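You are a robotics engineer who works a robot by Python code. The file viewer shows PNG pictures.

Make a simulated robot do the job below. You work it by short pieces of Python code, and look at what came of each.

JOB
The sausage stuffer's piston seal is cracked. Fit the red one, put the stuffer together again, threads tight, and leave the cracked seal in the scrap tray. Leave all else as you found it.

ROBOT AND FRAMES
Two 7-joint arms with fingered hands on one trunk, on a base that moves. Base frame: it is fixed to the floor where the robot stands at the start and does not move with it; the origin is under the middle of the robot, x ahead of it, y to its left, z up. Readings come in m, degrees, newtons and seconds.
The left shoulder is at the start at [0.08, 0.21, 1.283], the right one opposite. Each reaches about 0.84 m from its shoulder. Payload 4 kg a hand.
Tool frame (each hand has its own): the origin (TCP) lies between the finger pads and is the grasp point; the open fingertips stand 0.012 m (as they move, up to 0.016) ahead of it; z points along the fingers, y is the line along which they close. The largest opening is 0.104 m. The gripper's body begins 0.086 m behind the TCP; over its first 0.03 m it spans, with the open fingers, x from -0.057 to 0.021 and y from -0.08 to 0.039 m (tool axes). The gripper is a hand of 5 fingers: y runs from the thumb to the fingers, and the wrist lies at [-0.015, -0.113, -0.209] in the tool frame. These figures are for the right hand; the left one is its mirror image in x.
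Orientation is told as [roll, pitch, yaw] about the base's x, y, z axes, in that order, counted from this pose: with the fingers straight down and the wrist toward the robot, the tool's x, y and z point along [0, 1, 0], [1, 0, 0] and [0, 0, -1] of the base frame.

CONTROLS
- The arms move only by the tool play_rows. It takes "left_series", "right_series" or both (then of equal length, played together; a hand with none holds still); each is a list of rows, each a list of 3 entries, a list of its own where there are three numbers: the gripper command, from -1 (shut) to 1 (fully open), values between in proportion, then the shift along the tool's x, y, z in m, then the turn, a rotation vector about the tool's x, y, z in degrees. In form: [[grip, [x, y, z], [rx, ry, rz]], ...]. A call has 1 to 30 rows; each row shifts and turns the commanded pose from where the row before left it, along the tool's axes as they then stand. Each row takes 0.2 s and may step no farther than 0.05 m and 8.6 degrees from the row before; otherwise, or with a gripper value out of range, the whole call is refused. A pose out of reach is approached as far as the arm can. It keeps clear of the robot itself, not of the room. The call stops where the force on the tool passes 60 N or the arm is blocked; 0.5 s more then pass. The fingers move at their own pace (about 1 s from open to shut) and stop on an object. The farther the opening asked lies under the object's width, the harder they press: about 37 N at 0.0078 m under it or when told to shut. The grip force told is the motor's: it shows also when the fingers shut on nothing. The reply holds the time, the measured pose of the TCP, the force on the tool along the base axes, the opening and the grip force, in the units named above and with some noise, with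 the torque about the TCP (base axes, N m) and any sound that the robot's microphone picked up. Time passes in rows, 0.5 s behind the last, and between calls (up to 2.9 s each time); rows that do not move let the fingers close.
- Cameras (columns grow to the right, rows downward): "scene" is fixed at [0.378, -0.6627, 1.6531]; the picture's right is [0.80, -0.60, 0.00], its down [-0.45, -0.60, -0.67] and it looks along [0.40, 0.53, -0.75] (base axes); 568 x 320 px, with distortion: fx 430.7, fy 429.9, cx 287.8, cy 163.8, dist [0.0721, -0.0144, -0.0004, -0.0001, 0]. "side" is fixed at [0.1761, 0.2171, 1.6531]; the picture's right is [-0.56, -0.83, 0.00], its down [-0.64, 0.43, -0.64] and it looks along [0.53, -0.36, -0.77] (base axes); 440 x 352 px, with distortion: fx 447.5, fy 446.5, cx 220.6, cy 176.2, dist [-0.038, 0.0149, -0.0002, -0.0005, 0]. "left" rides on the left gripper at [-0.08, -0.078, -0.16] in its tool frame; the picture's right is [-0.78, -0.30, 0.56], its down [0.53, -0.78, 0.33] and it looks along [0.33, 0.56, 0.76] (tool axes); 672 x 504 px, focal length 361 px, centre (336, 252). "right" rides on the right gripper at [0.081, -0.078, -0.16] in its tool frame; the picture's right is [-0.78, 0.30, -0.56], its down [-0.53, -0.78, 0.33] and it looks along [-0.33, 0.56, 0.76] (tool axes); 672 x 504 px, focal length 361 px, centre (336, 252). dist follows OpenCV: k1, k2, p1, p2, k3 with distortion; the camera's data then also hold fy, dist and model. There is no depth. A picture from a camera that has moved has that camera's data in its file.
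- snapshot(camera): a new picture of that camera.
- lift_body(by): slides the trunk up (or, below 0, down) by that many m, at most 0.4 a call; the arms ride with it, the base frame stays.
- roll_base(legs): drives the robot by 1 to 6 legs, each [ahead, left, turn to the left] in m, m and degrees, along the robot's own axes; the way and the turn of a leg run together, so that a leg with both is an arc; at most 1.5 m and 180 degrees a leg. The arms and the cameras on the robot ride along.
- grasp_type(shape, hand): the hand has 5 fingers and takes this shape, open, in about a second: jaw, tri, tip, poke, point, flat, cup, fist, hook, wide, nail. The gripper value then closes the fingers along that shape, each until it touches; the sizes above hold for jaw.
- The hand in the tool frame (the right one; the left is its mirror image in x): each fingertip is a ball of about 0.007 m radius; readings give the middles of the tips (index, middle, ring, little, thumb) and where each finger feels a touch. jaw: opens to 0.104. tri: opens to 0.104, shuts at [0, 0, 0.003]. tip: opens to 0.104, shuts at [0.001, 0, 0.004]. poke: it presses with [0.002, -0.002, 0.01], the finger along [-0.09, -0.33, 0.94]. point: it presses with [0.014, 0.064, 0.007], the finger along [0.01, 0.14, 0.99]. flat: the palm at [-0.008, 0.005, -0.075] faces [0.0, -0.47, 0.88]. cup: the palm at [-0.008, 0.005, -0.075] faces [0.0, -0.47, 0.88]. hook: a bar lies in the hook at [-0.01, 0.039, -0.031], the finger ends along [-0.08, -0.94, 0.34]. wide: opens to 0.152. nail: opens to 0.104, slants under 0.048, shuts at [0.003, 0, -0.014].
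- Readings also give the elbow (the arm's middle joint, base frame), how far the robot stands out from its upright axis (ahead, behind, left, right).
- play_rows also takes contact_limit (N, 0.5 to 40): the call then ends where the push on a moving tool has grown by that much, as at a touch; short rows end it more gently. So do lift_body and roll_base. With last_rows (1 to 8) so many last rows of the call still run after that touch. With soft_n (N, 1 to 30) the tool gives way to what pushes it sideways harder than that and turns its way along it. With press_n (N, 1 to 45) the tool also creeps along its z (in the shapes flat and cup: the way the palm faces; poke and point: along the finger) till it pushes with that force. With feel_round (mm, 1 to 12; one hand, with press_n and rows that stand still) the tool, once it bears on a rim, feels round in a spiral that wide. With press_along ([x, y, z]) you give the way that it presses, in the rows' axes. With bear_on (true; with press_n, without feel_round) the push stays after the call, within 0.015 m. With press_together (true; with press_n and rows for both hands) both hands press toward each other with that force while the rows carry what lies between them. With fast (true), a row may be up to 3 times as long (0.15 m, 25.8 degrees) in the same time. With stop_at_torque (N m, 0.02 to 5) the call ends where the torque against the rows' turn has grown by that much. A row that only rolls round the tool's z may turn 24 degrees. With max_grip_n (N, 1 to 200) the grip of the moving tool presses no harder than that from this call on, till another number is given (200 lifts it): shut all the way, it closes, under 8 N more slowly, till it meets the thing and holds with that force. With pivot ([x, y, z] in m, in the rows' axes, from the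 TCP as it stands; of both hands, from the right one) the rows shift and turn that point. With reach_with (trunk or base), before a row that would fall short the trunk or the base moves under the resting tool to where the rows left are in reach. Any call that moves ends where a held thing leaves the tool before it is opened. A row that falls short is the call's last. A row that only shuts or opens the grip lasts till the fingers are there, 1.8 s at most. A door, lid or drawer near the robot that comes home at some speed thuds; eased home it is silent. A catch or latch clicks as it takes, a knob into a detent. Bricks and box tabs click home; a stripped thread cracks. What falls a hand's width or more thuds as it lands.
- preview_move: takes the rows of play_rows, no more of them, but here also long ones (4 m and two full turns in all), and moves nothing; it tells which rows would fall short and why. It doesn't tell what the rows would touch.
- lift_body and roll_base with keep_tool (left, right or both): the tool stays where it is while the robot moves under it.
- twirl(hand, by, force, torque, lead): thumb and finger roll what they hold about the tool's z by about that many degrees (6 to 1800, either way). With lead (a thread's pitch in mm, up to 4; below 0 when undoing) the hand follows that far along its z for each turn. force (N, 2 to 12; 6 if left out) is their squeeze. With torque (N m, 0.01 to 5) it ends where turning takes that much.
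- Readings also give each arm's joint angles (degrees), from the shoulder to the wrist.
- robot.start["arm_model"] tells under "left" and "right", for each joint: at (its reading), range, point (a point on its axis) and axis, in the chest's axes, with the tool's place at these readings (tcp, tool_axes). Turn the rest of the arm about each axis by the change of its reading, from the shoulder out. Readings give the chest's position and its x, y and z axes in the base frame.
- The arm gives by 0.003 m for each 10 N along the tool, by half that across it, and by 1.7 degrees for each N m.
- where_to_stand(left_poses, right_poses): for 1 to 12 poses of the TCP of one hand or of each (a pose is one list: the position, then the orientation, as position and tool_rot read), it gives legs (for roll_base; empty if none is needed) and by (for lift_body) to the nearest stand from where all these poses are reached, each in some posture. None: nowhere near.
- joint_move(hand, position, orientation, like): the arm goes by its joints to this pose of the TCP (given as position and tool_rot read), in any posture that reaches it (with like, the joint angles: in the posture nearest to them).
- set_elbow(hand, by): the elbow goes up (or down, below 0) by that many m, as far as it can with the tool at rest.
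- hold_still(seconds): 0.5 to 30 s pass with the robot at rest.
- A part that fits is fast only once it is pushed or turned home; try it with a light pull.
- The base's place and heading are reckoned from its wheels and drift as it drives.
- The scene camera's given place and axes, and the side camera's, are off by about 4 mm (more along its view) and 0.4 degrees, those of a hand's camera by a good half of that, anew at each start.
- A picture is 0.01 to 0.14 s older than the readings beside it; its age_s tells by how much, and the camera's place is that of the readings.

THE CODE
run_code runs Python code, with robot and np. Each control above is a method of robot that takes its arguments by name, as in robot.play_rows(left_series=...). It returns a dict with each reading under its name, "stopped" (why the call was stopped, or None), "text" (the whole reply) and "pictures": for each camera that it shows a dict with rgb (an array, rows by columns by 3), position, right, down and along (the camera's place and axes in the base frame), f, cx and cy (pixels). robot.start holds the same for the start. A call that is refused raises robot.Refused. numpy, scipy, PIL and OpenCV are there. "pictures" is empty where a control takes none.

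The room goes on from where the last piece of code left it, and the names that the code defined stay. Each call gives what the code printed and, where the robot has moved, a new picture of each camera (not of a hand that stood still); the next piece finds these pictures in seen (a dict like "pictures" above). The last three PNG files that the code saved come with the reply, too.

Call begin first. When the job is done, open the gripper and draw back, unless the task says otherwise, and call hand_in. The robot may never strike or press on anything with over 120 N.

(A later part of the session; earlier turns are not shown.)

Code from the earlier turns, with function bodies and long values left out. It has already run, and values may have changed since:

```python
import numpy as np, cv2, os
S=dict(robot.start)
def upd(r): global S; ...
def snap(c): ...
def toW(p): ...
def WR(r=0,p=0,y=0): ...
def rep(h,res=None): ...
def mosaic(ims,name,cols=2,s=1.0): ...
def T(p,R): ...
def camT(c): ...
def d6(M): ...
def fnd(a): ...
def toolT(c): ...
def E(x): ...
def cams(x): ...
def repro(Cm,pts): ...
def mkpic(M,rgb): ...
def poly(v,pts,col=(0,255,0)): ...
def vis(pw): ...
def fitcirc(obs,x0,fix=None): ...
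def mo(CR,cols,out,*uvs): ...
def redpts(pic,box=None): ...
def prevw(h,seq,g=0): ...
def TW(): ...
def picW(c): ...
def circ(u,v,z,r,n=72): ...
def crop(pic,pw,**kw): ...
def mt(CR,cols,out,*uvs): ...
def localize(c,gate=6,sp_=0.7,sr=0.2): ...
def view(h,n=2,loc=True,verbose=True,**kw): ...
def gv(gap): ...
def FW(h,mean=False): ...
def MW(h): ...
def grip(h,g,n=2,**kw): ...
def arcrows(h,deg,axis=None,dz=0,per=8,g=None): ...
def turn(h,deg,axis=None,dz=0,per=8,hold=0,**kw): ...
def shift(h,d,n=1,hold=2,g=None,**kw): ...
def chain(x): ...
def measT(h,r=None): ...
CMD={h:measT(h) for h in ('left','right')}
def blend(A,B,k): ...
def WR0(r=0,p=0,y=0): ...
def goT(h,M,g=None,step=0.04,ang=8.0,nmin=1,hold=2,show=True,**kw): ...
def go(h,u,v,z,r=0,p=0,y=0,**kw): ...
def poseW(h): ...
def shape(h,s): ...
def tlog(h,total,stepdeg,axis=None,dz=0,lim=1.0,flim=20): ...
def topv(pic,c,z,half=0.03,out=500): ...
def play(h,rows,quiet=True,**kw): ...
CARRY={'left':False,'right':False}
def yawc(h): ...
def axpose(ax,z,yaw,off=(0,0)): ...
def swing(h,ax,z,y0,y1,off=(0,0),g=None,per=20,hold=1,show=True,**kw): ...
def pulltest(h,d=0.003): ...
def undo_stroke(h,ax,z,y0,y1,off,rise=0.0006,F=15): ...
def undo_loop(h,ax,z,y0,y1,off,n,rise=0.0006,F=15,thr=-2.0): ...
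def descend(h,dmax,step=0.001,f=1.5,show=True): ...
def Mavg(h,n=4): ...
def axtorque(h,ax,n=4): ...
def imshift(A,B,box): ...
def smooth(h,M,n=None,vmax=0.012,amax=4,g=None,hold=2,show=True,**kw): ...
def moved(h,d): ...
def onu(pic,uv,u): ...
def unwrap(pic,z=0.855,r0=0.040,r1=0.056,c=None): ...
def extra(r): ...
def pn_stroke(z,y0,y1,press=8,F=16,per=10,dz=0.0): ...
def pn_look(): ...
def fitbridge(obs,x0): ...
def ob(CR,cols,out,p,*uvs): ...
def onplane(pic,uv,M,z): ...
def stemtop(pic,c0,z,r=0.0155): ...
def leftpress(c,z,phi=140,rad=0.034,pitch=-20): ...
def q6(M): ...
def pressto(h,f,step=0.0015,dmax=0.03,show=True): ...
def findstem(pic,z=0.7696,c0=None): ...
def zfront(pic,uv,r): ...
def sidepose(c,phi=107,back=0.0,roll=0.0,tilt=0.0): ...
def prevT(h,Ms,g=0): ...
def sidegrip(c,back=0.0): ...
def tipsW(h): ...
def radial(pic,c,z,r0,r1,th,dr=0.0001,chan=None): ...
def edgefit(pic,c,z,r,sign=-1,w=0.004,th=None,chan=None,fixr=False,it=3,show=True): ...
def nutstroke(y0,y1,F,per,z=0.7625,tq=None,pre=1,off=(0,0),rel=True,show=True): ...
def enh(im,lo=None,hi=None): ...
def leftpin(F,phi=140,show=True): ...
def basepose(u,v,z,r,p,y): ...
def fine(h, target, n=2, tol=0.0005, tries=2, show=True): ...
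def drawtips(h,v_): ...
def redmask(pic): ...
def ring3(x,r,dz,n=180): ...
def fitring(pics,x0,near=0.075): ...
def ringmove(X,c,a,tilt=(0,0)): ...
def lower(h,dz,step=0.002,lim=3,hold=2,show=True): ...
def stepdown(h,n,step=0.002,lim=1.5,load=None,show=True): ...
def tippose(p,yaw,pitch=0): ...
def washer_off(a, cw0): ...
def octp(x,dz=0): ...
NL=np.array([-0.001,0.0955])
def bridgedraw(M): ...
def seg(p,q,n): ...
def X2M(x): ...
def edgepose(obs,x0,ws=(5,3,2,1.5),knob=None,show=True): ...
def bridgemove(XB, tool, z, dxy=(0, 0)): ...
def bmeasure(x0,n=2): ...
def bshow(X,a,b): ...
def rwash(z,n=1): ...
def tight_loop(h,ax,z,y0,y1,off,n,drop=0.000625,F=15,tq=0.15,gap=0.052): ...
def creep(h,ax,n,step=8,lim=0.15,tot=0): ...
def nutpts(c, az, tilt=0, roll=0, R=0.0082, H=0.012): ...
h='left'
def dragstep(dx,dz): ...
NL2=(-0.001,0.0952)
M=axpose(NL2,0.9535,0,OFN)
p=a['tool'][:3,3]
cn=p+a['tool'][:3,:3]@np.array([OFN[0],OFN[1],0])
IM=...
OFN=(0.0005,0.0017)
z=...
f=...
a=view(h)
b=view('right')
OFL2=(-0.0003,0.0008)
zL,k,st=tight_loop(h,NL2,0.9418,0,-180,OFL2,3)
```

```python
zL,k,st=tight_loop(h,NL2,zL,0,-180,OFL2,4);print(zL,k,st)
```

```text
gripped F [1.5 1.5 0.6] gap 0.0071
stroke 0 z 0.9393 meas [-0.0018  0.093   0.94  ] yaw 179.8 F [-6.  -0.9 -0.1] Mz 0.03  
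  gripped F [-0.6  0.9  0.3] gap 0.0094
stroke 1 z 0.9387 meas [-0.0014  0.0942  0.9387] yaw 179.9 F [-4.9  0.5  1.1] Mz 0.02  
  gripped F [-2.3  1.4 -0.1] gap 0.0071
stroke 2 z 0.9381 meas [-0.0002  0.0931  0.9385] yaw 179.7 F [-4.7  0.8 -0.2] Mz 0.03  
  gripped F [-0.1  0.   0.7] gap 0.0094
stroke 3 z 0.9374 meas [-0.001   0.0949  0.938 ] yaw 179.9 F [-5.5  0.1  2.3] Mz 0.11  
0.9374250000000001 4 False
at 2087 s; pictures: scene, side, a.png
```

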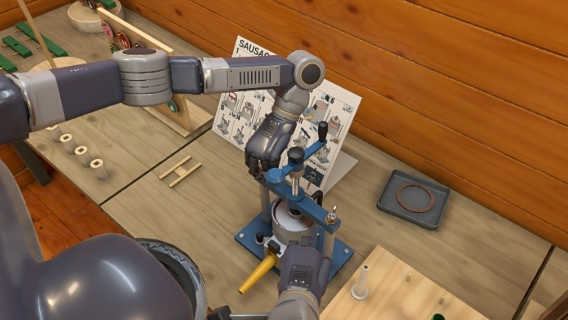

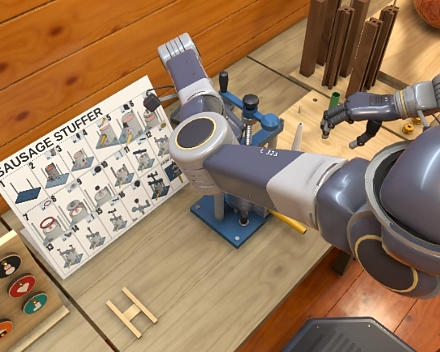

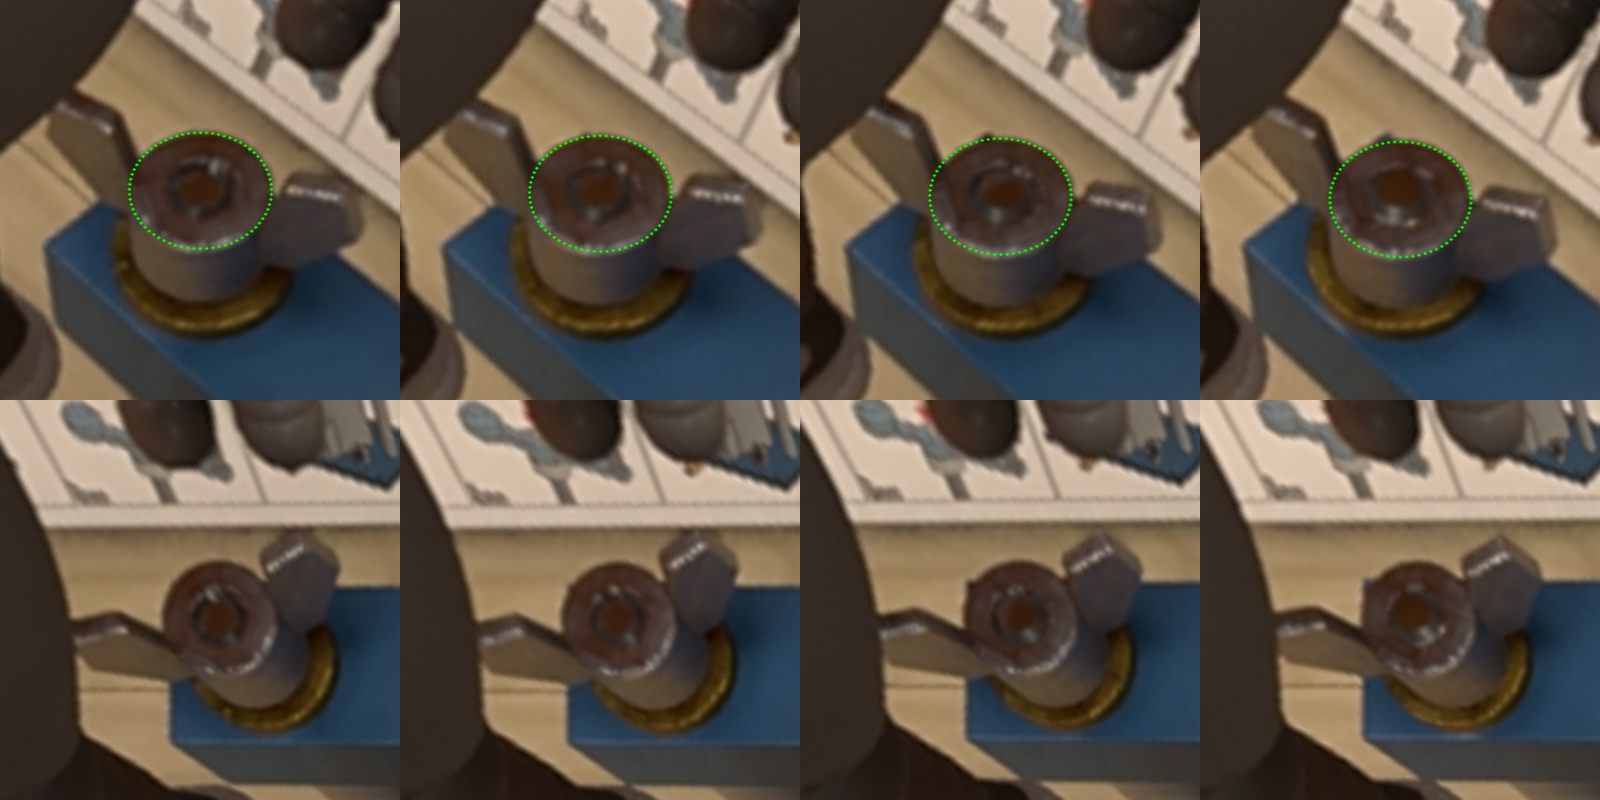

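```python
play(h,[[gv(0.052),[0,0,0],[0,0,0]]]*2)
swing(h,NL2,0.9376,-180,5,OFL2)
M=axpose(NL2,0.9374,5,OFL2);a=fine(h,M[:3,3],tries=1,tol=0.0008);A1=a
grip(h,-1,3,max_grip_n=19)
print('axT0',axtorque(h,NL2))
print(creep(h,NL2,22,6,0.33,0))
a=view(h);b=view('right')
mosaic([topv(A1,NL2,0.945,out=450),topv(a,NL2,0.945,out=450),crop(b,(*NL,0.933),half=0.03,out=450,draw=[circ(*NL2,0.937,0.0088)])],'a.png',3)
```

```text
left t 2091.7 W [0.0007 0.0954 0.9365] rpy [0.1 0.  5. ] F [0.5 0.4 0.7] M [ 0.01  0.02 -0.01] gap 0.0524 gf 0.0 stop None
  fine err mm [-1.8 -0.2  0.5] rpy [ 0.11 -0.08  5.01]
  fine err mm [0.3 0.3 0.1] rpy [0.18 0.01 4.79]
left t 2095.4 W [-0.0019  0.0966  0.9373] rpy [ 0.3 -0.1  5. ] F [0.5 3.2 0.4] M [ 0.01 -0.07  0.03] gap 0.0079 gf 18.8 stop None
axT0 (np.float64(0.01540744120732422), array([1.131 , 0.7998, 0.06  ]))
6 yaw -0.9 T 0.051 F [0.9 1.9 0. ] gap 0.007 gf 19.9  
12 yaw -6.9 T 0.111 F [ 1.1  1.9 -0.1] gap 0.0069 gf 19.1  
18 yaw -13.2 T 0.114 F [0.7 3.  0.3] gap 0.0079 gf 18.4  
24 yaw -19.1 T 0.136 F [1.7 1.8 0.2] gap 0.0077 gf 18.2  
30 yaw -24.6 T 0.133 F [1.1 1.6 0. ] gap 0.0076 gf 19.1  
36 yaw -30.9 T 0.163 F [ 2.   1.1 -0.1] gap 0.0067 gf 19.3  
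42 yaw -37.0 T 0.103 F [ 2.1  2.1 -0.1] gap 0.0047 gf 19.1  
48 yaw -43.5 T -0.153 F [1.4 5.1 0.7] gap 0.0027 gf 18.8  
54 yaw -49.4 T -0.087 F [2.7 5.  1.2] gap 0.0022 gf 18.8  
60 yaw -54.9 T 0.017 F [4.3 3.7 0.8] gap 0.0023 gf 19.0  
66 yaw -60.7 T 0.102 F [ 6.7  3.4 -0. ] gap 0.0028 gf 18.9  
72 yaw -66.9 T 0.132 F [ 6.   2.5 -0. ] gap 0.0034 gf 19.0  
78 yaw -72.6 T 0.259 F [ 8.9 -0.3 -0.2] gap 0.0031 gf 19.1  
84 yaw -78.4 T 0.263 F [ 9.8  0.1 -0.1] gap 0.0033 gf 18.6  
90 yaw -84.4 T 0.261 F [12.1 -1.8  0.2] gap 0.0032 gf 18.7  
96 yaw -90.7 T 0.199 F [10.7 -3.4  0.1] gap 0.0031 gf 19.3  
102 yaw -96.6 T 0.316 F [11.6 -3.6 -0. ] gap 0.0028 gf 19.0  
108 yaw -102.4 T 0.317 F [11.1 -4.6  0.1] gap 0.002 gf 19.1  
114 yaw -109.1 T 0.052 F [ 9.  -3.8  0.5] gap 0.0022 gf 19.2  
120 yaw -114.5 T 0.143 F [ 7.8 -3.9  0. ] gap 0.0027 gf 18.9  
126 yaw -120.4 T 0.326 F [ 6.8 -3.5  0.2] gap 0.0021 gf 19.2  
132 yaw -126.2 T 0.489 F [ 6.4 -9.3  0.4] gap 0.0029 gf 19.0  
True
  loc left n 7 tool W [0.0035 0.0904 0.9387] rpy [   0.65   -0.2  -126.11] corr mm [-0.   0.3  0.3]
  loc right n 64 tool W [-0.1485 -0.1317  0.9544] rpy [ -0.21 -21.88  32.05] corr mm [ 0.6 -0.5  0.6]
at 2148 s; pictures: scene, left, side, a.png
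```

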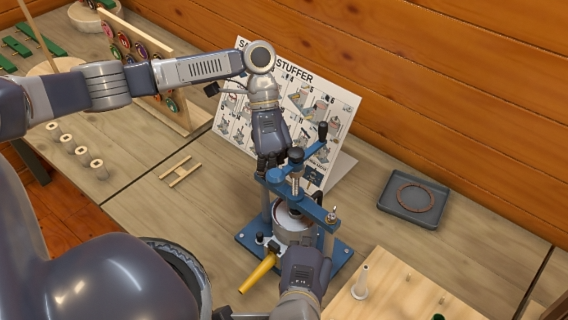

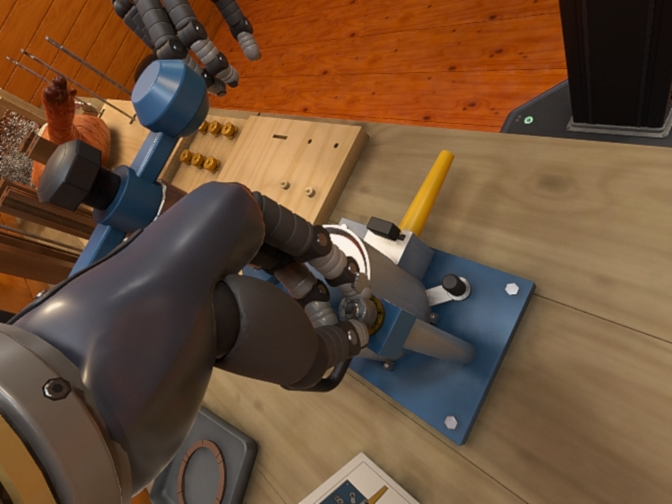

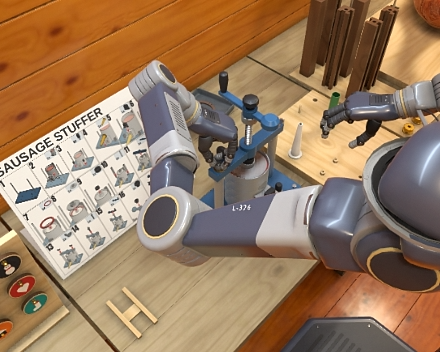

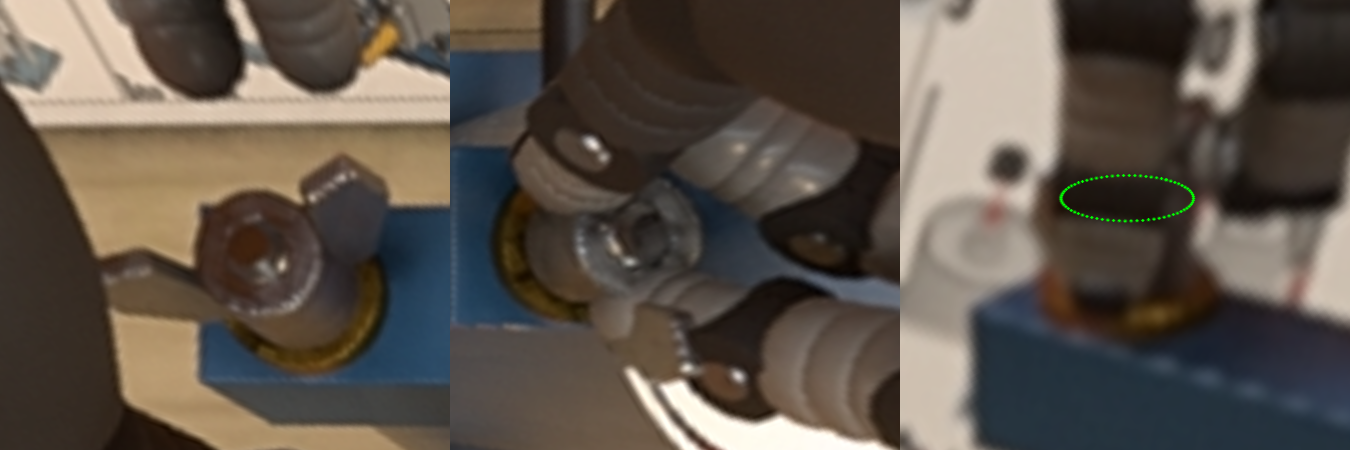

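```python
play(h,arcrows(h,12,NL2,0,6))
play(h,[[gv(0.052),[0,0,0],[0,0,0]]]*2)
swing(h,NL2,0.938,yawc(h),-75,OFL2)
a=view(h);b=view('right');A1=a
mosaic([crop(a,(*NL,0.937),half=0.025,out=450,draw=[circ(*NL2,0.937,0.0088)]),topv(a,NL2,0.945,out=450),crop(b,(*NL,0.933),half=0.03,out=450,draw=[circ(*NL2,0.937,0.0088)])],'a.png',3)
```

```text
left t 2153.1 W [-0.001   0.0972  0.9385] rpy [ -0.2  -0.3 -75.5] F [ 0.7 -0.  -0.1] M [-0.01  0.02  0.03] gap 0.0523 gf 0.0 stop None
  loc left n 16 tool W [-0.0007  0.0958  0.938 ] rpy [ -0.14  -0.26 -75.42] corr mm [ 0.3  0.  -0.4]
  loc right n 43 tool W [-0.1493 -0.1302  0.9551] rpy [ -0.33 -21.84  32.1 ] corr mm [ 0.2  0.1 -0.1]
at 2153 s; pictures: scene, left, side, a.png
```

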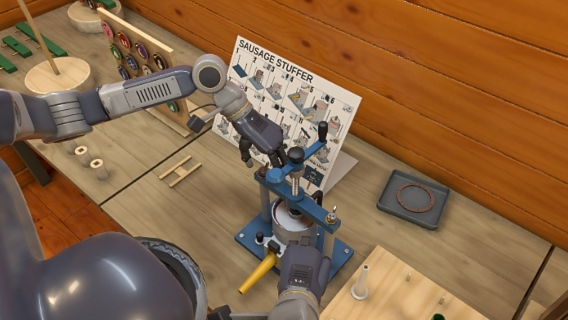

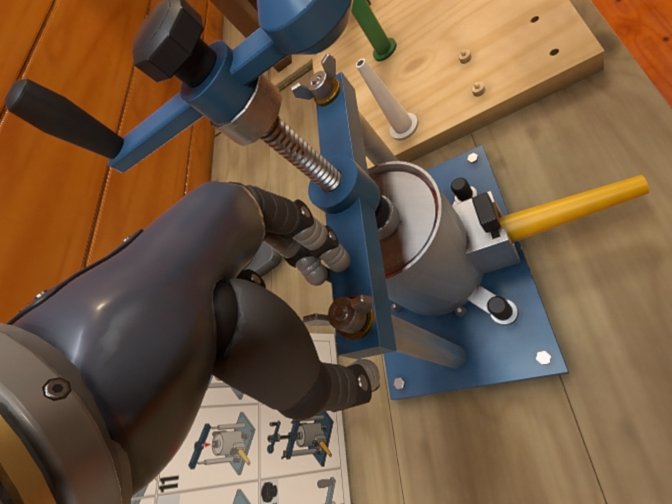

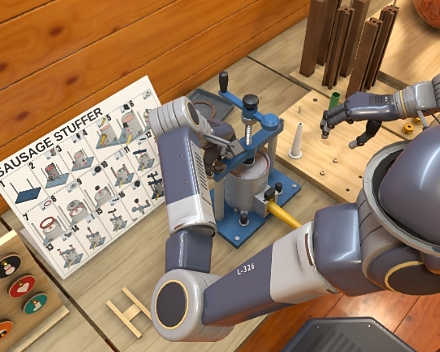

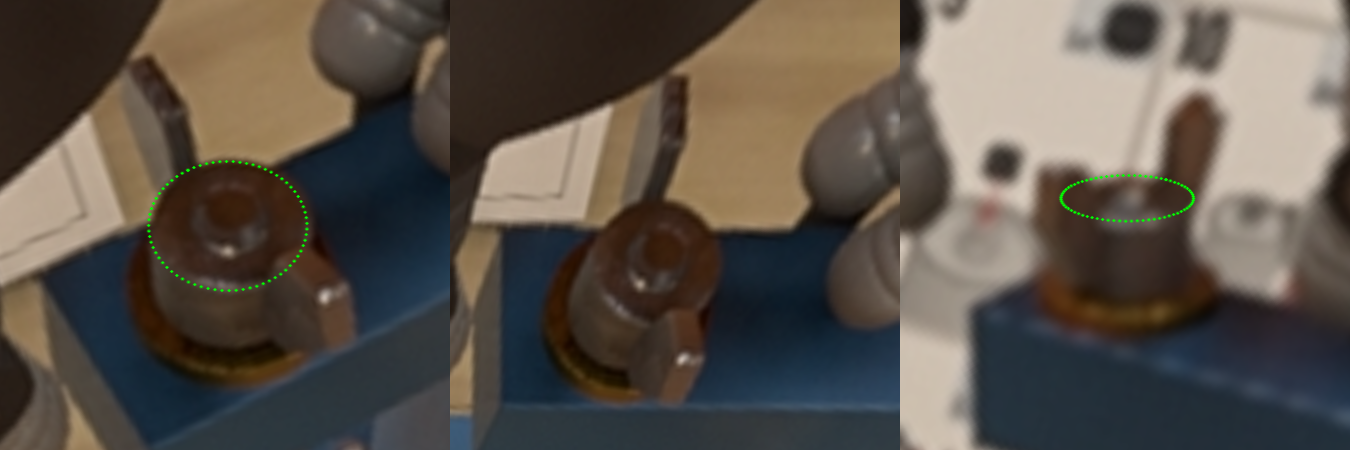

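```python
swing(h,NL2,0.9374,-75,-85,OFL2,show=False)
M=axpose(NL2,0.9374,-85,OFL2);a=fine(h,M[:3,3],tries=1,tol=0.0008)
grip(h,-1,3,max_grip_n=20)
print(creep(h,NL2,11,5,0.33,0))
play(h,arcrows(h,12,NL2,0,6))
play(h,[[gv(0.052),[0,0,0],[0,0,0]]]*2)
swing(h,NL2,0.938,yawc(h),-75,OFL2)
a=view(h);b=view('right')
mosaic([topv(A1,NL2,0.945,out=450),topv(a,NL2,0.945,out=450),crop(b,(*NL,0.933),half=0.03,out=450,draw=[circ(*NL2,0.937,0.0088)])],'a.png',3)
```

```text
fine err mm [-0.1 -0.  -0.1] rpy [ -0.1   -0.02 -85.2 ]
left t 2156.9 W [-0.0014  0.0966  0.9373] rpy [ -0.2   0.1 -85.2] F [0.3 0.1 0.2] M [-0.04 -0.02 -0.03] gap 0.0115 gf 14.2 stop None
5 yaw -89.9 T 0.024 F [1.8 0.7 0.2] gap 0.0104 gf 14.0  
10 yaw -94.9 T 0.013 F [ 0.2 -0.2 -0. ] gap 0.0115 gf 13.8  
15 yaw -100.3 T 0.017 F [ 0.1 -0.7  0.6] gap 0.011 gf 13.7  
20 yaw -105.0 T 0.025 F [-0.8 -0.7  1.1] gap 0.0102 gf 14.4  
25 yaw -109.7 T 0.06 F [ 2.5 -1.5 -0.2] gap 0.0103 gf 20.5  
30 yaw -114.7 T 0.14 F [ 3.1 -1.1 -0. ] gap 0.0102 gf 19.9  
35 yaw -119.7 T 0.202 F [ 2.8 -1.8 -0.2] gap 0.0098 gf 19.9  
40 yaw -124.6 T 0.168 F [ 4.4 -3.   0. ] gap 0.0096 gf 20.1  
45 yaw -130.0 T 0.095 F [ 3.2 -4.  -0.1] gap 0.0095 gf 20.6  
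50 yaw -134.6 T 0.134 F [ 3.8 -4.9 -0.1] gap 0.01 gf 19.8  
55 yaw -139.6 T 0.239 F [ 2.7 -4.  -0.2] gap 0.0095 gf 20.3  
False
left t 2186.2 W [-0.0002  0.0969  0.9394] rpy [  0.   -0.1 -74.9] F [-0.1 -0.1 -0.1] M [-0.02  0.02 -0.01] gap 0.0509 gf 0.2 stop None
  loc left n 20 tool W [-0.0004  0.0963  0.9385] rpy [  0.02  -0.11 -74.96] corr mm [-0.1 -0.2 -0.3]
  loc right n 42 tool W [-0.1494 -0.1302  0.9551] rpy [ -0.31 -21.86  32.1 ] corr mm [-0.1 -0.2  0.1]
at 2186 s; pictures: scene, side, a.png
```

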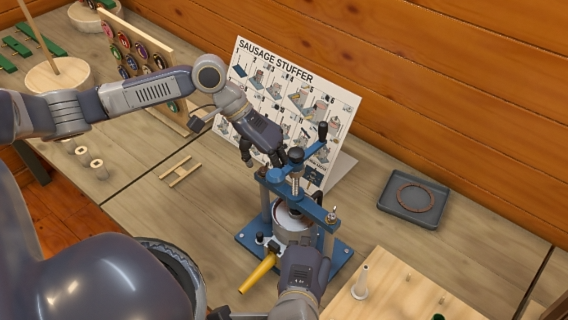

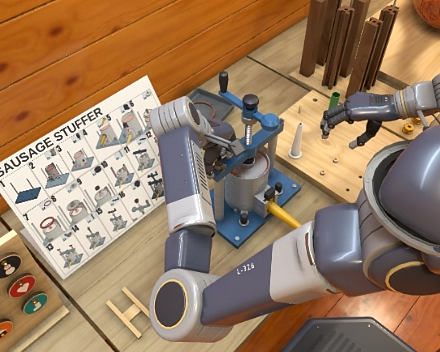

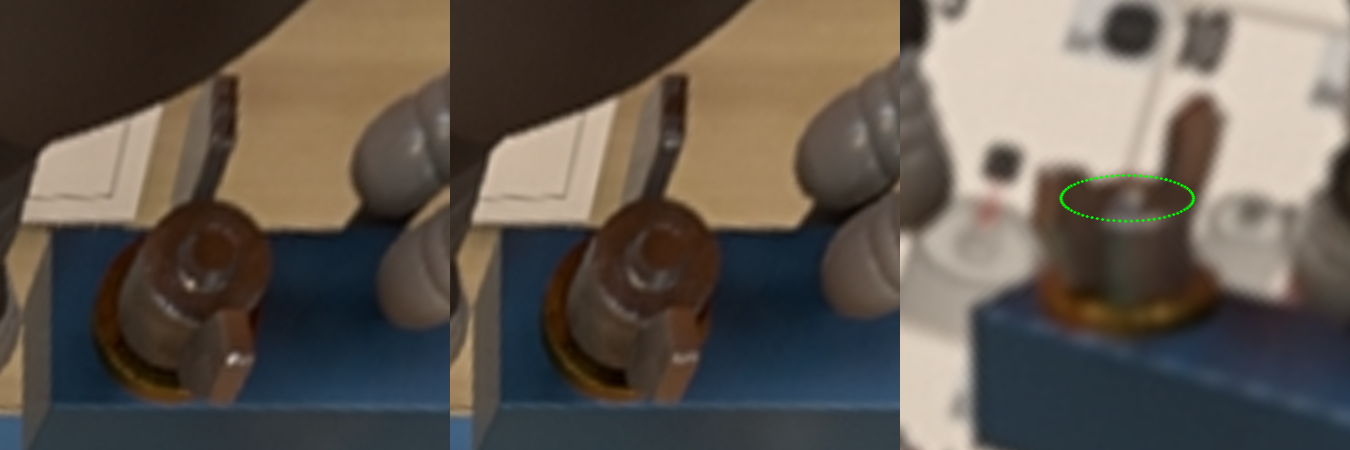

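```python
shift(h,[0,0,0.025],2,1)
prevw('left',[(-0.02,0.15,0.975,0,0,-65),(-0.10,0.18,0.975,0,-10,-50),(-0.15,0.17,0.975,0,-25,-40)])
go(h,-0.02,0.15,0.975,0,0,-65,hold=0,show=False);go(h,-0.10,0.18,0.975,0,-10,-50,hold=0,show=False);go(h,-0.15,0.17,0.975,0,-25,-40)
a=view('left');b=view('right');s=picW(snap('side'));sc=picW(snap('scene'))
HC=(0.079,0.0)
D=[circ(*HC,1.063,0.011),circ(*HC,1.03,0.008)]
mosaic([crop(x,(0.03,0,1.03),half=0.12,out=500,draw=D) for x in (a,b,s,sc)],'a.png',2)
```

```text
left t 2187.0 W [-0.002   0.0971  0.9621] rpy [ -0.1   0.  -75.1] F [ 0.9 -0.4 -0.7] M [0.03 0.01 0.  ] gap 0.0509 gf 0.0 stop None
[1, 2, 3] every row is in reach
left fingertips at the last pose, as now bent (base frame): [[0.565, -0.104, 0.986], [0.573, -0.089, 0.986], [0.527, -0.046, 1.023], [0.529, -0.034, 1.029], [0.515, -0.068, 0.959]]
left t 2190.4 W [-0.15    0.1705  0.9758] rpy [ -0.2 -24.6 -39.7] F [0.1 0.1 0.8] M [ 0.01 -0.02  0.01] gap 0.0509 gf 0.0 stop None
  loc left n 22 tool W [-0.1497  0.1701  0.9755] rpy [ -0.21 -24.58 -39.67] corr mm [ 0.6  0.6 -0.2]
  loc right n 109 tool W [-0.1494 -0.1297  0.9552] rpy [ -0.35 -21.82  32.11] corr mm [ 0.4 -0.1  0.1]
at 2190 s; pictures: scene, left, side, a.png
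```

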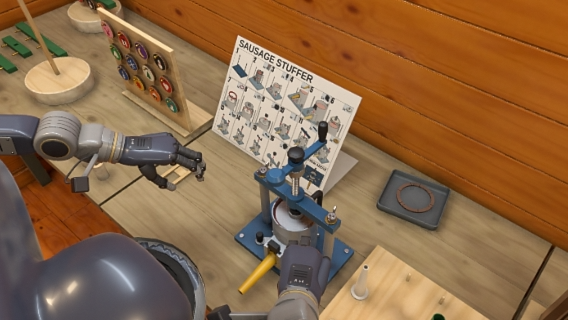

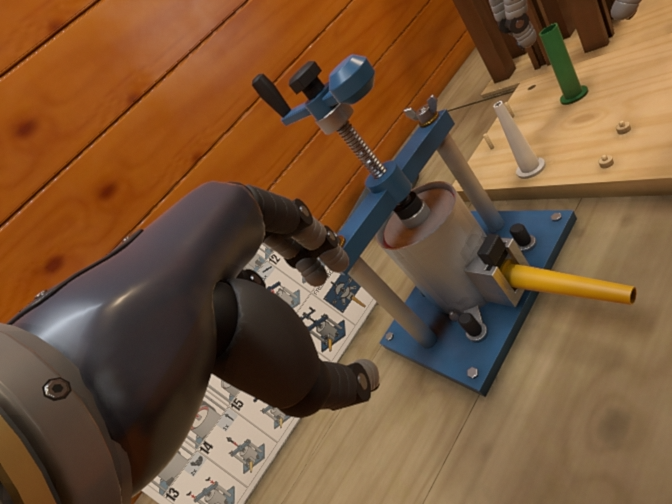

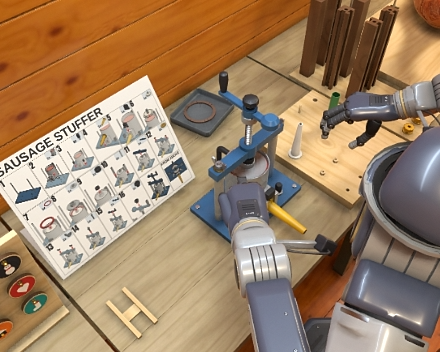

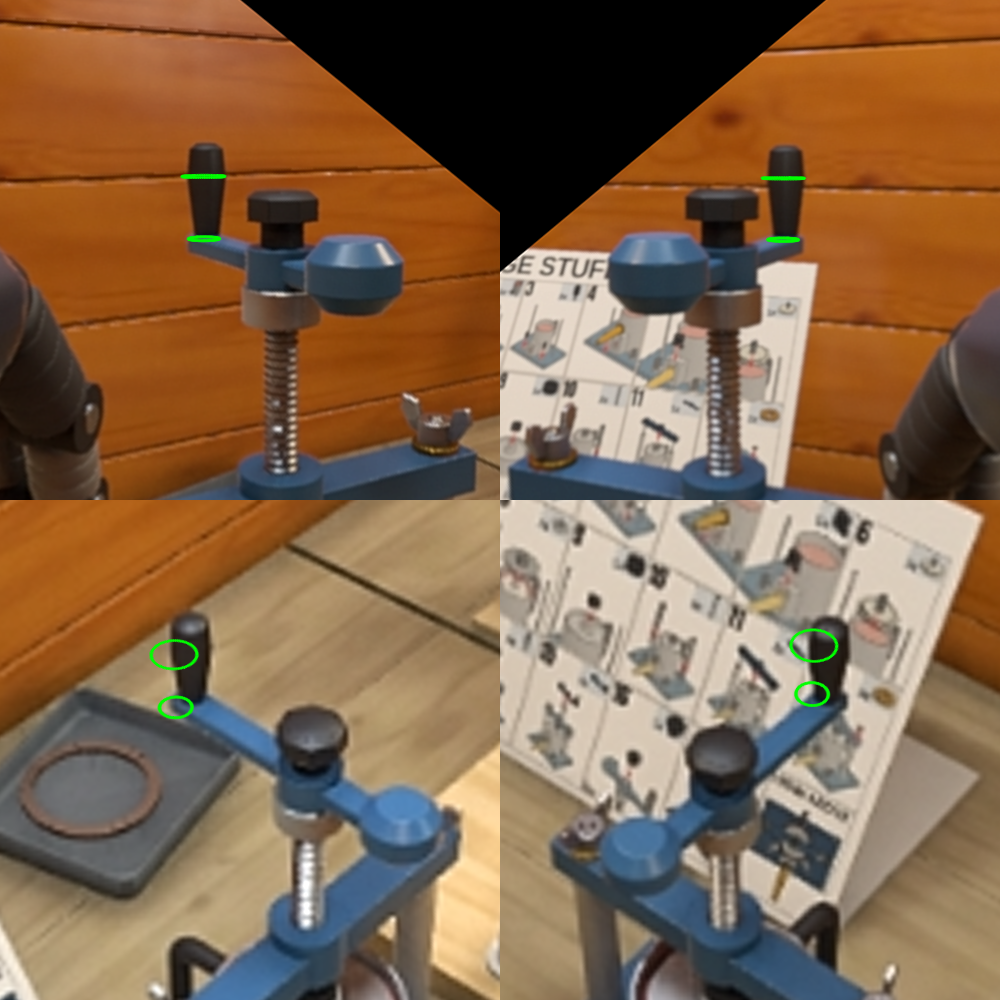

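```python
h='right'
shape(h,'tip');play(h,[[gv(0.05),[0,0,0],[0,0,0]]]*2)
HC=(0.079,-0.0013)
prevw(h,[(-0.12,-0.17,1.05,0,-15,40),(-0.02,-0.16,1.11,0,0,60),(HC[0],HC[1],1.11,0,0,90),(HC[0],HC[1],1.066,0,0,90),(0.056,-0.056,1.066,0,0,45),(0,-0.079,1.066,0,0,0),(-0.02,-0.076,1.066,0,0,-15)])
print(S['right_elbow'],S['trunk travel left (down, up)'])
```

```text
[1, 2, 3, 4, 5, 6, 7] right hand would fall short: row 1 (row 1: the arm would meet the robot's body; short by 0.017 m and 2.0 degrees; another posture of the arm reaches the last pose; with reach_with the robot looks for a place from which the rows are in reach)
right fingertips at the last pose, as now bent (base frame): [[0.75, -0.297, 1.062], [0.714, -0.304, 1.113], [0.71, -0.32, 1.122], [0.709, -0.331, 1.128], [0.685, -0.294, 1.063]]
[0.3154, -0.7521, 1.1747] [-0.657, 0.183]
at 2193 s; pictures: scene, side
```

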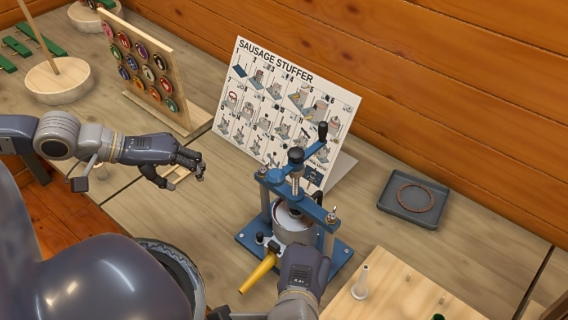

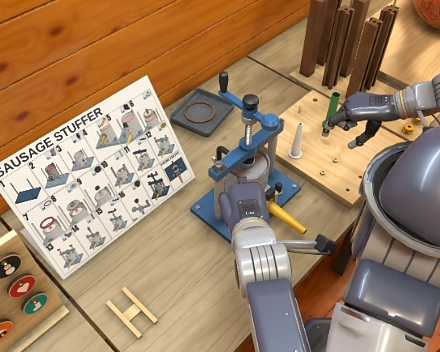

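```python
prevw(h,[(-0.08,-0.18,0.99,0,-15,45),(0.0,-0.17,1.06,0,-5,65),(0.04,-0.13,1.11,0,0,80),(HC[0],HC[1],1.11,0,0,90),(HC[0],HC[1],1.066,0,0,90),(0.056,-0.056,1.066,0,0,45),(0,-0.079,1.066,0,0,0),(-0.02,-0.076,1.066,0,0,-15)])
```

```text
[1, 2, 3, 4, 5, 6, 7, 8] right hand would fall short: row 6, 7, 8 (row 6: the arm would meet the robot's body; short by 0.014 m and 11.0 degrees; another posture of the arm reaches the last pose; with reach_with the robot looks for a place from which the rows are in reach)
right fingertips at the last pose, as now bent (base frame): [[0.75, -0.297, 1.062], [0.714, -0.304, 1.113], [0.71, -0.32, 1.122], [0.709, -0.331, 1.128], [0.685, -0.294, 1.063]]
at 2193 s; pictures: scene, side
```

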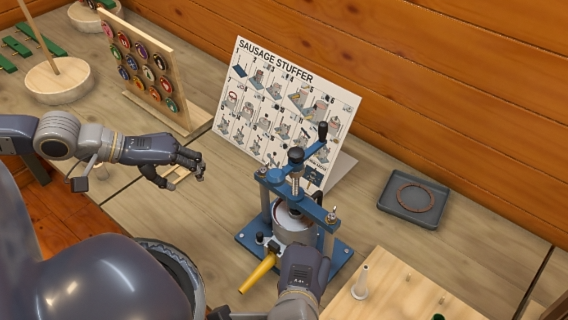

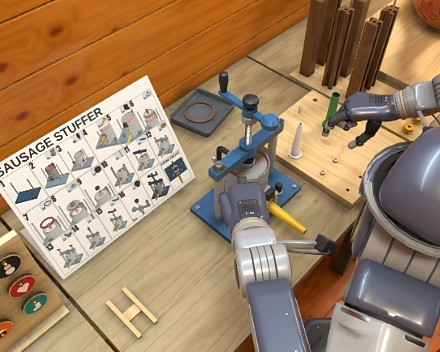

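```python
go(h,-0.10,-0.19,0.96,0,-15,45)
r=upd(robot.lift_body(by=0.12));CMD['left']=measT('left');CMD['right']=measT('right');rep('left');rep('right')
prevw(h,[(0.0,-0.17,1.11,0,-5,65),(0.04,-0.13,1.11,0,0,80),(HC[0],HC[1],1.11,0,0,100),(HC[0],HC[1],1.066,0,0,100),(0.056,-0.056,1.066,0,0,55),(0,-0.079,1.066,0,0,10),(-0.02,-0.076,1.066,0,0,-5)])
```

```text
right t 2195.0 W [-0.1007 -0.1904  0.9605] rpy [  0.  -15.   45.1] F [-0.6  0.6 -0.1] M [-0.01  0.01 -0.01] gap 0.0493 gf 0.1 stop None
left t 2197.0 W [-0.1494  0.1709  1.0955] rpy [ -0.2 -24.6 -39.7] F [-0.1  0.1 -0.4] M [ 0.    0.   -0.01] gap 0.0509 gf 0.2 stop None
right t 2197.0 W [-0.1004 -0.1907  1.0797] rpy [  0.  -15.   45.1] F [ 0.3 -0.3 -0.4] M [ 0.02 -0.01  0.02] gap 0.0493 gf 0.0 stop None
[1, 2, 3, 4, 5, 6, 7] right hand would fall short: row 6, 7 (row 6: joint 5, 7 at its end (1 is at the shoulder); short by 0.019 m and 15.0 degrees; another posture of the arm reaches the last pose; with reach_with the robot looks for a place from which the rows are in reach)
right fingertips at the last pose, as now bent (base frame): [[0.75, -0.29, 1.063], [0.715, -0.303, 1.114], [0.714, -0.32, 1.123], [0.715, -0.331, 1.129], [0.686, -0.298, 1.064]]
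at 2197 s; pictures: scene, right, left, side
```

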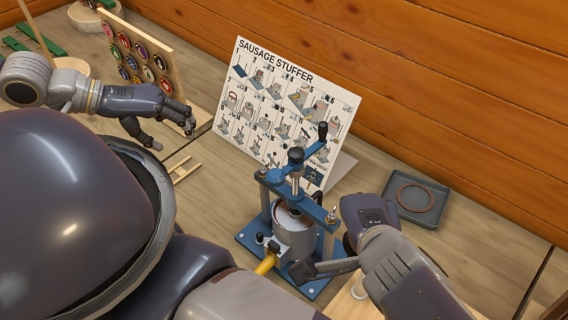

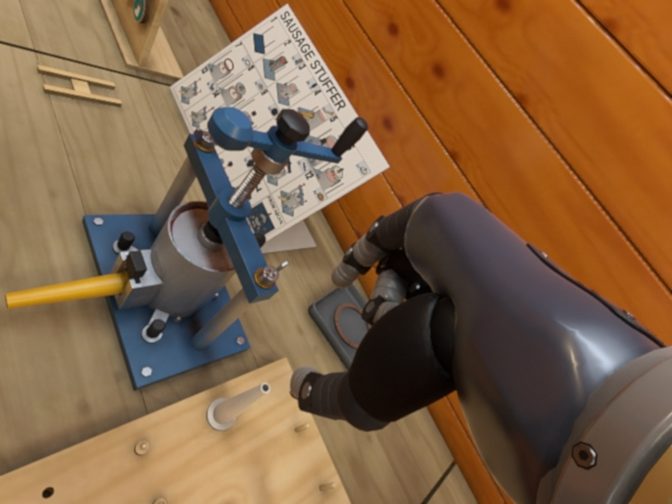

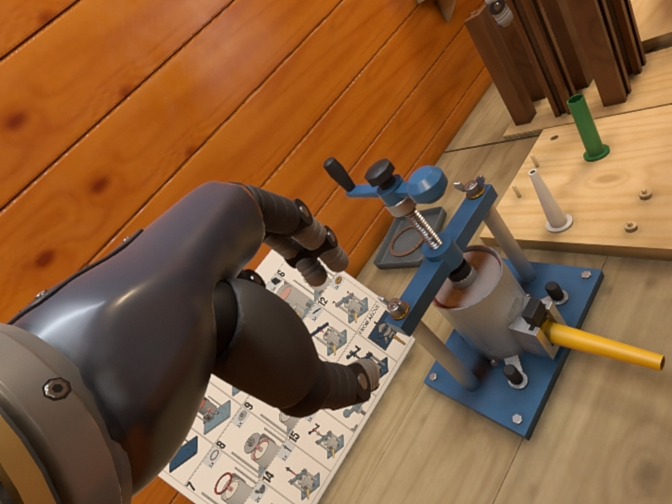

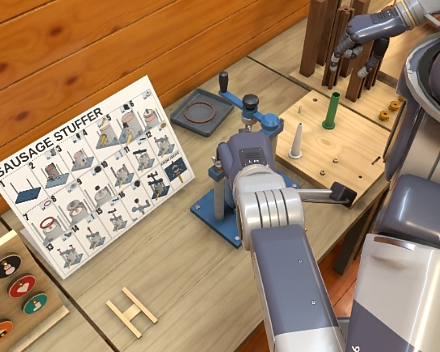

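```python
prevw(h,[(0.0,-0.17,1.11,0,-5,75),(0.04,-0.13,1.11,0,0,100),(HC[0],HC[1],1.11,0,0,135),(HC[0],HC[1],1.066,0,0,135),(0.056,-0.056,1.066,0,0,90),(0,-0.079,1.066,0,0,45),(-0.02,-0.076,1.066,0,0,30)])
```

```text
[1, 2, 3, 4, 5, 6, 7] right hand would fall short: row 4 (row 4: joint 4 at its end (1 is at the shoulder); short by 0.044 m and 0.0 degrees; another posture of the arm reaches the last pose; with reach_with the robot looks for a place from which the rows are in reach)
right fingertips at the last pose, as now bent (base frame): [[0.742, -0.272, 1.063], [0.721, -0.303, 1.114], [0.73, -0.317, 1.123], [0.736, -0.326, 1.129], [0.694, -0.316, 1.064]]
at 2197 s; pictures: scene, side
```

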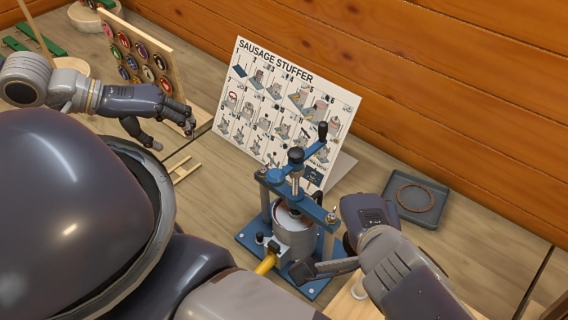

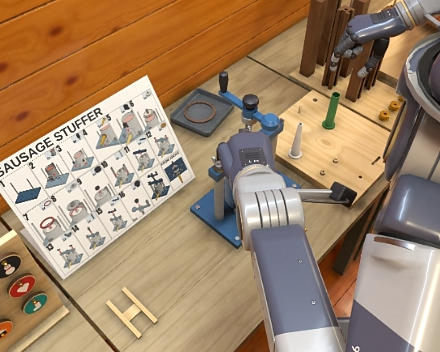

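```python
prevw(h,[(0.0,-0.17,1.11,0,-5,65),(0.04,-0.13,1.11,0,0,80),(HC[0],HC[1],1.11,0,0,100),(HC[0],HC[1],1.066,0,0,100),(0.056,-0.056,1.066,0,0,72),(0,-0.079,1.066,0,0,45),(-0.02,-0.076,1.066,0,0,36)])
go(h,0.0,-0.17,1.11,0,-5,65,hold=0,show=False);go(h,0.04,-0.13,1.11,0,0,80,hold=0,show=False);go(h,HC[0],HC[1],1.10,0,0,100)
a=view(h);b=view('left')
D=[circ(*HC,1.063,0.0095),circ(*HC,1.08,0.006)]
print(tipsW(h))
mosaic([crop(x,(*HC,1.07),half=0.05,out=500,draw=D) for x in (a,b)],'a.png',2)
```

```text
[1, 2, 3, 4, 5, 6, 7] every row is in reach
right fingertips at the last pose, as now bent (base frame): [[0.74, -0.27, 1.063], [0.722, -0.303, 1.114], [0.732, -0.316, 1.123], [0.74, -0.324, 1.129], [0.696, -0.319, 1.064]]
right t 2203.3 W [ 0.0811 -0.0006  1.1016] rpy [  0.    0.1 100.2] F [0.9 0.1 0.4] M [0.   0.01 0.  ] gap 0.0493 gf 0.2 stop None
  loc right n 11 tool W [ 0.0809 -0.0011  1.1026] rpy [ 0.18  0.18 99.95] corr mm [-0.2 -0.3 -0.3]
  loc left n 45 tool W [-0.1499  0.1713  1.0958] rpy [ -0.25 -24.65 -39.7 ] corr mm [ 0.2  0.  -0.5]
[[ 0.0752  0.0303  1.0971]
 [ 0.0907 -0.0032  1.1484]
 [ 0.1073 -0.0029  1.1572]
 [ 0.118  -0.0024  1.1636]
 [ 0.0873 -0.0328  1.0989]]
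at 2203 s; pictures: scene, right, side, a.png
```

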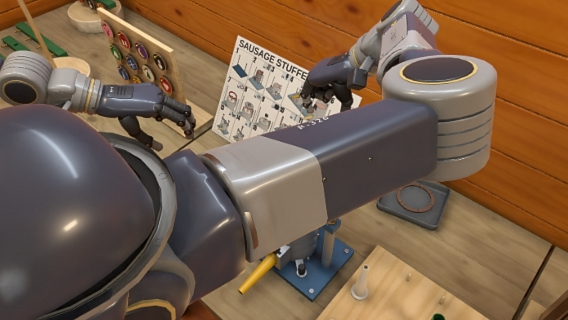

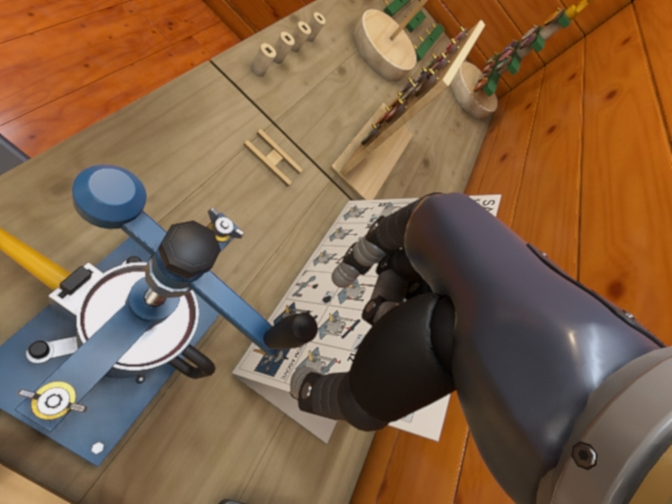

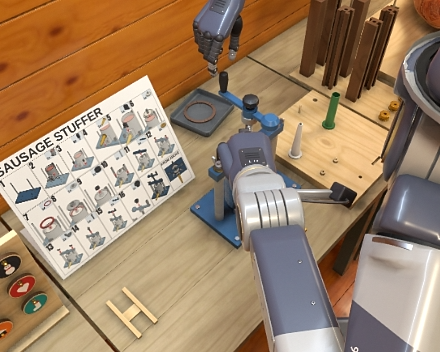

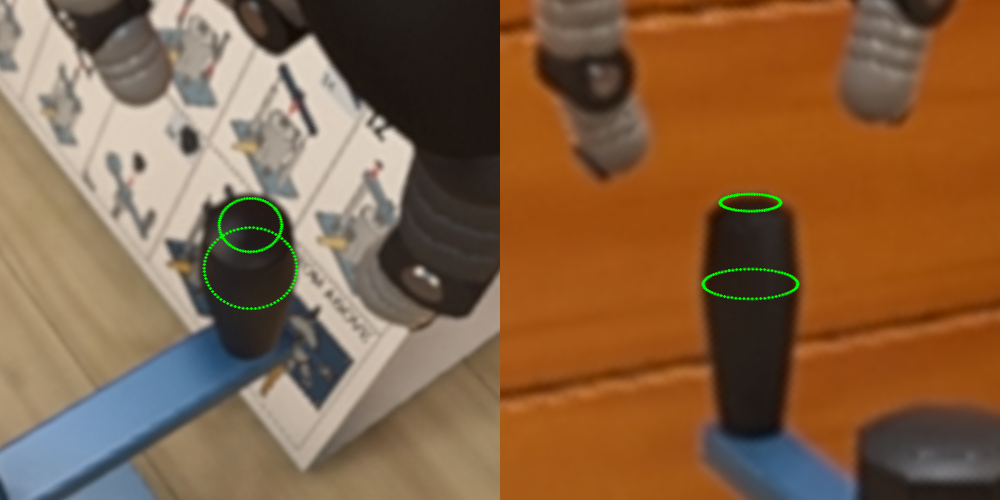

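```python
go(h,HC[0]-0.0008,HC[1],1.065,0,0,100,step=0.012)
grip(h,-1,3,max_grip_n=15)
RC=0.0785;az0=np.degrees(np.arctan2(HC[1],HC[0]))
def crank_to(az):
    ps=100+(az-az0)*55/90
    M=T([RC*np.cos(np.radians(az)),RC*np.sin(np.radians(az)),1.065+(az-az0)/90*0.0008],WR0(0,0,ps))
    r=goT(h,M,step=0.005,hold=3,show=False)
    F=FW(h,True);p=measT(h)[:3,3];a_=np.arctan2(p[1],p[0]);tv=np.array([-np.sin(a_),np.cos(a_),0]);rv=np.array([np.cos(a_),np.sin(a_),0])
    print('cmd az',round(az,1),'meas az',round(np.degrees(a_),1),'r',round(np.hypot(*p[:2]),4),'Ft',round(F@tv,1),'Fr',round(F@rv,1),'Fz',round(F[2],1),'gap',S[h+'_finger_gap'],[l for l in r['text'].split('\n') if 'heard' in l] or '',r['stopped'] or '')
    return F@tv,r
for az in np.arange(-10,-81,-10):
    ft_,r=crank_to(az)
    if ft_>6 or r['stopped']: break
a=view(h);b=view('left')
mosaic([crop(x,(0,0,1.0),half=0.14,out=500) for x in (a,b)],'a.png',2)
```

```text
right t 2204.4 W [ 0.0787 -0.0015  1.067 ] rpy [  0.    0.  100.2] F [0.3 0.4 0. ] M [ 0.01  0.02 -0.02] gap 0.0493 gf 0.1 stop None
right t 2206.9 W [ 0.08   -0.0022  1.0656] rpy [  0.    0.  100.1] F [0.7 0.9 0.5] M [ 0.03 -0.05 -0.06] gap 0.0134 gf 15.0 stop None
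   >> right_touch: [[0.0009, 0.0104, 0.0043], -, -, -, [-0.0008, -0.0116, 0.0012]]
cmd az -10 meas az -10.3 r 0.0796 Ft 0.8 Fr 0.6 Fz 0.3 gap 0.0133  
cmd az -20 meas az -20.3 r 0.0802 Ft 1.2 Fr 0.2 Fz -0.2 gap 0.0132  
cmd az -30 meas az -29.5 r 0.0728 Ft 0.1 Fr -6.2 Fz 0.0 gap 0.0128  
cmd az -40 meas az -40.7 r 0.0718 Ft 0.2 Fr -8.6 Fz -0.1 gap 0.0123  
cmd az -50 meas az -49.9 r 0.0732 Ft 0.6 Fr -8.9 Fz 0.2 gap 0.0112  
cmd az -60 meas az -54.9 r 0.0801 Ft -0.2 Fr -8.9 Fz 0.2 gap 0.0057  stopped in row 3 (right hand): the held thing left the tool; the commanded pose is now the measured one
  loc right n 104 tool W [ 0.0457 -0.0653  1.0662] rpy [ 0.04 -0.05 66.58] corr mm [-0.5 -0.1  0.8]
  loc left n 42 tool W [-0.1498  0.1717  1.096 ] rpy [ -0.27 -24.62 -39.7 ] corr mm [ 0.4  0.1 -0.7]
at 2215 s; pictures: scene, right, side, a.png
```

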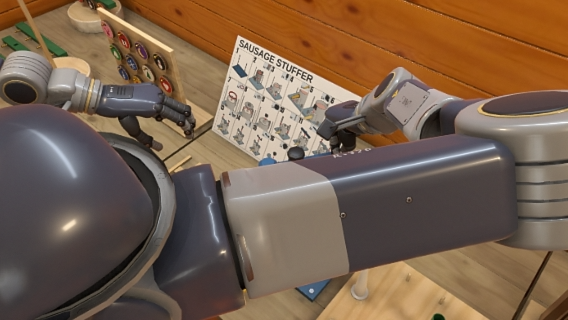

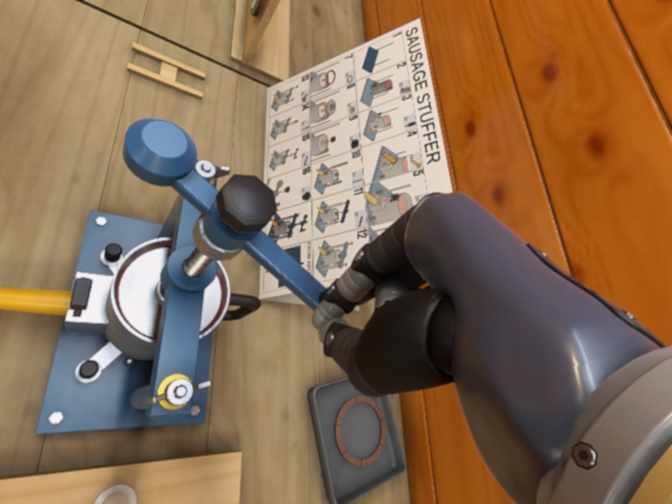

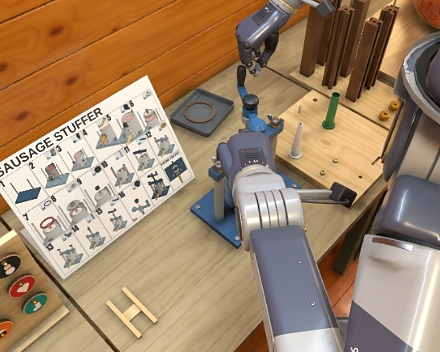

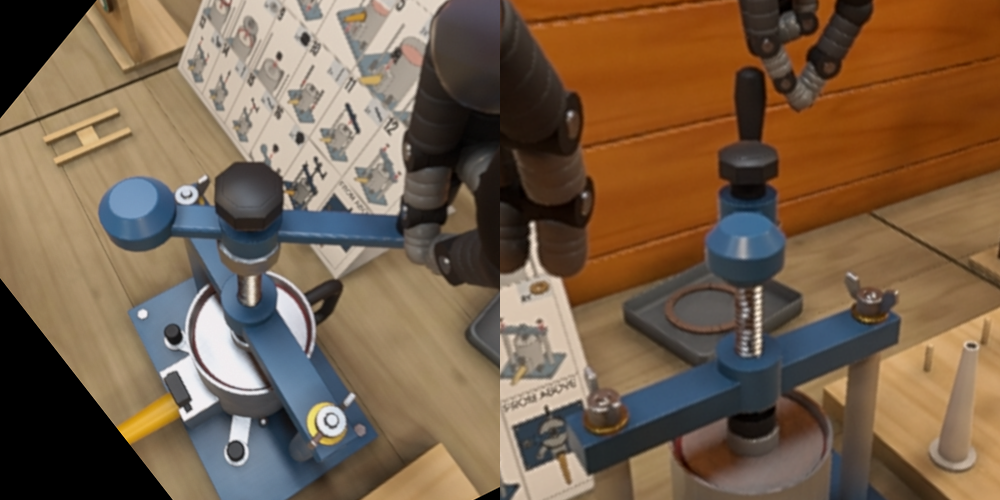

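```python
shift(h,[0,0,0.045],3,1)
shape(h,'tri');play(h,[[gv(0.05),[0,0,0],[0,0,0]]]*2)
go(h,0.066,-0.043,1.105,0,0,100)
a=view(h);b=view('left')
def hpos(az): return (RC*np.cos(np.radians(az)),RC*np.sin(np.radians(az)))
H1=hpos(-34)
D=[circ(*H1,1.063,0.0095),circ(*H1,1.08,0.006)]
mosaic([crop(x,(*H1,1.07),half=0.05,out=500,draw=D) for x in (a,b)],'a.png',2)
```

```text
right t 2216.4 W [ 0.0447 -0.0662  1.1104] rpy [ 0.   0.  66.6] F [ 0.4  0.  -1.2] M [-0.04  0.04  0.  ] gap 0.0 gf 15.0 stop None
right t 2220.7 W [ 0.0642 -0.0432  1.1051] rpy [ -0.3  -0.3 100.3] F [ 0.4 -0.6  0.4] M [ 0.01 -0.02  0.02] gap 0.05 gf 0.0 stop None
  loc right n 7 tool W [ 0.0645 -0.0427  1.1056] rpy [ -0.34  -0.34 100.25] corr mm [0. 0. 0.]
  loc left n 53 tool W [-0.1503  0.1708  1.0959] rpy [ -0.2  -24.64 -39.72] corr mm [ 0.3  0.2 -0.7]
at 2221 s; pictures: scene, right, side, a.png
```

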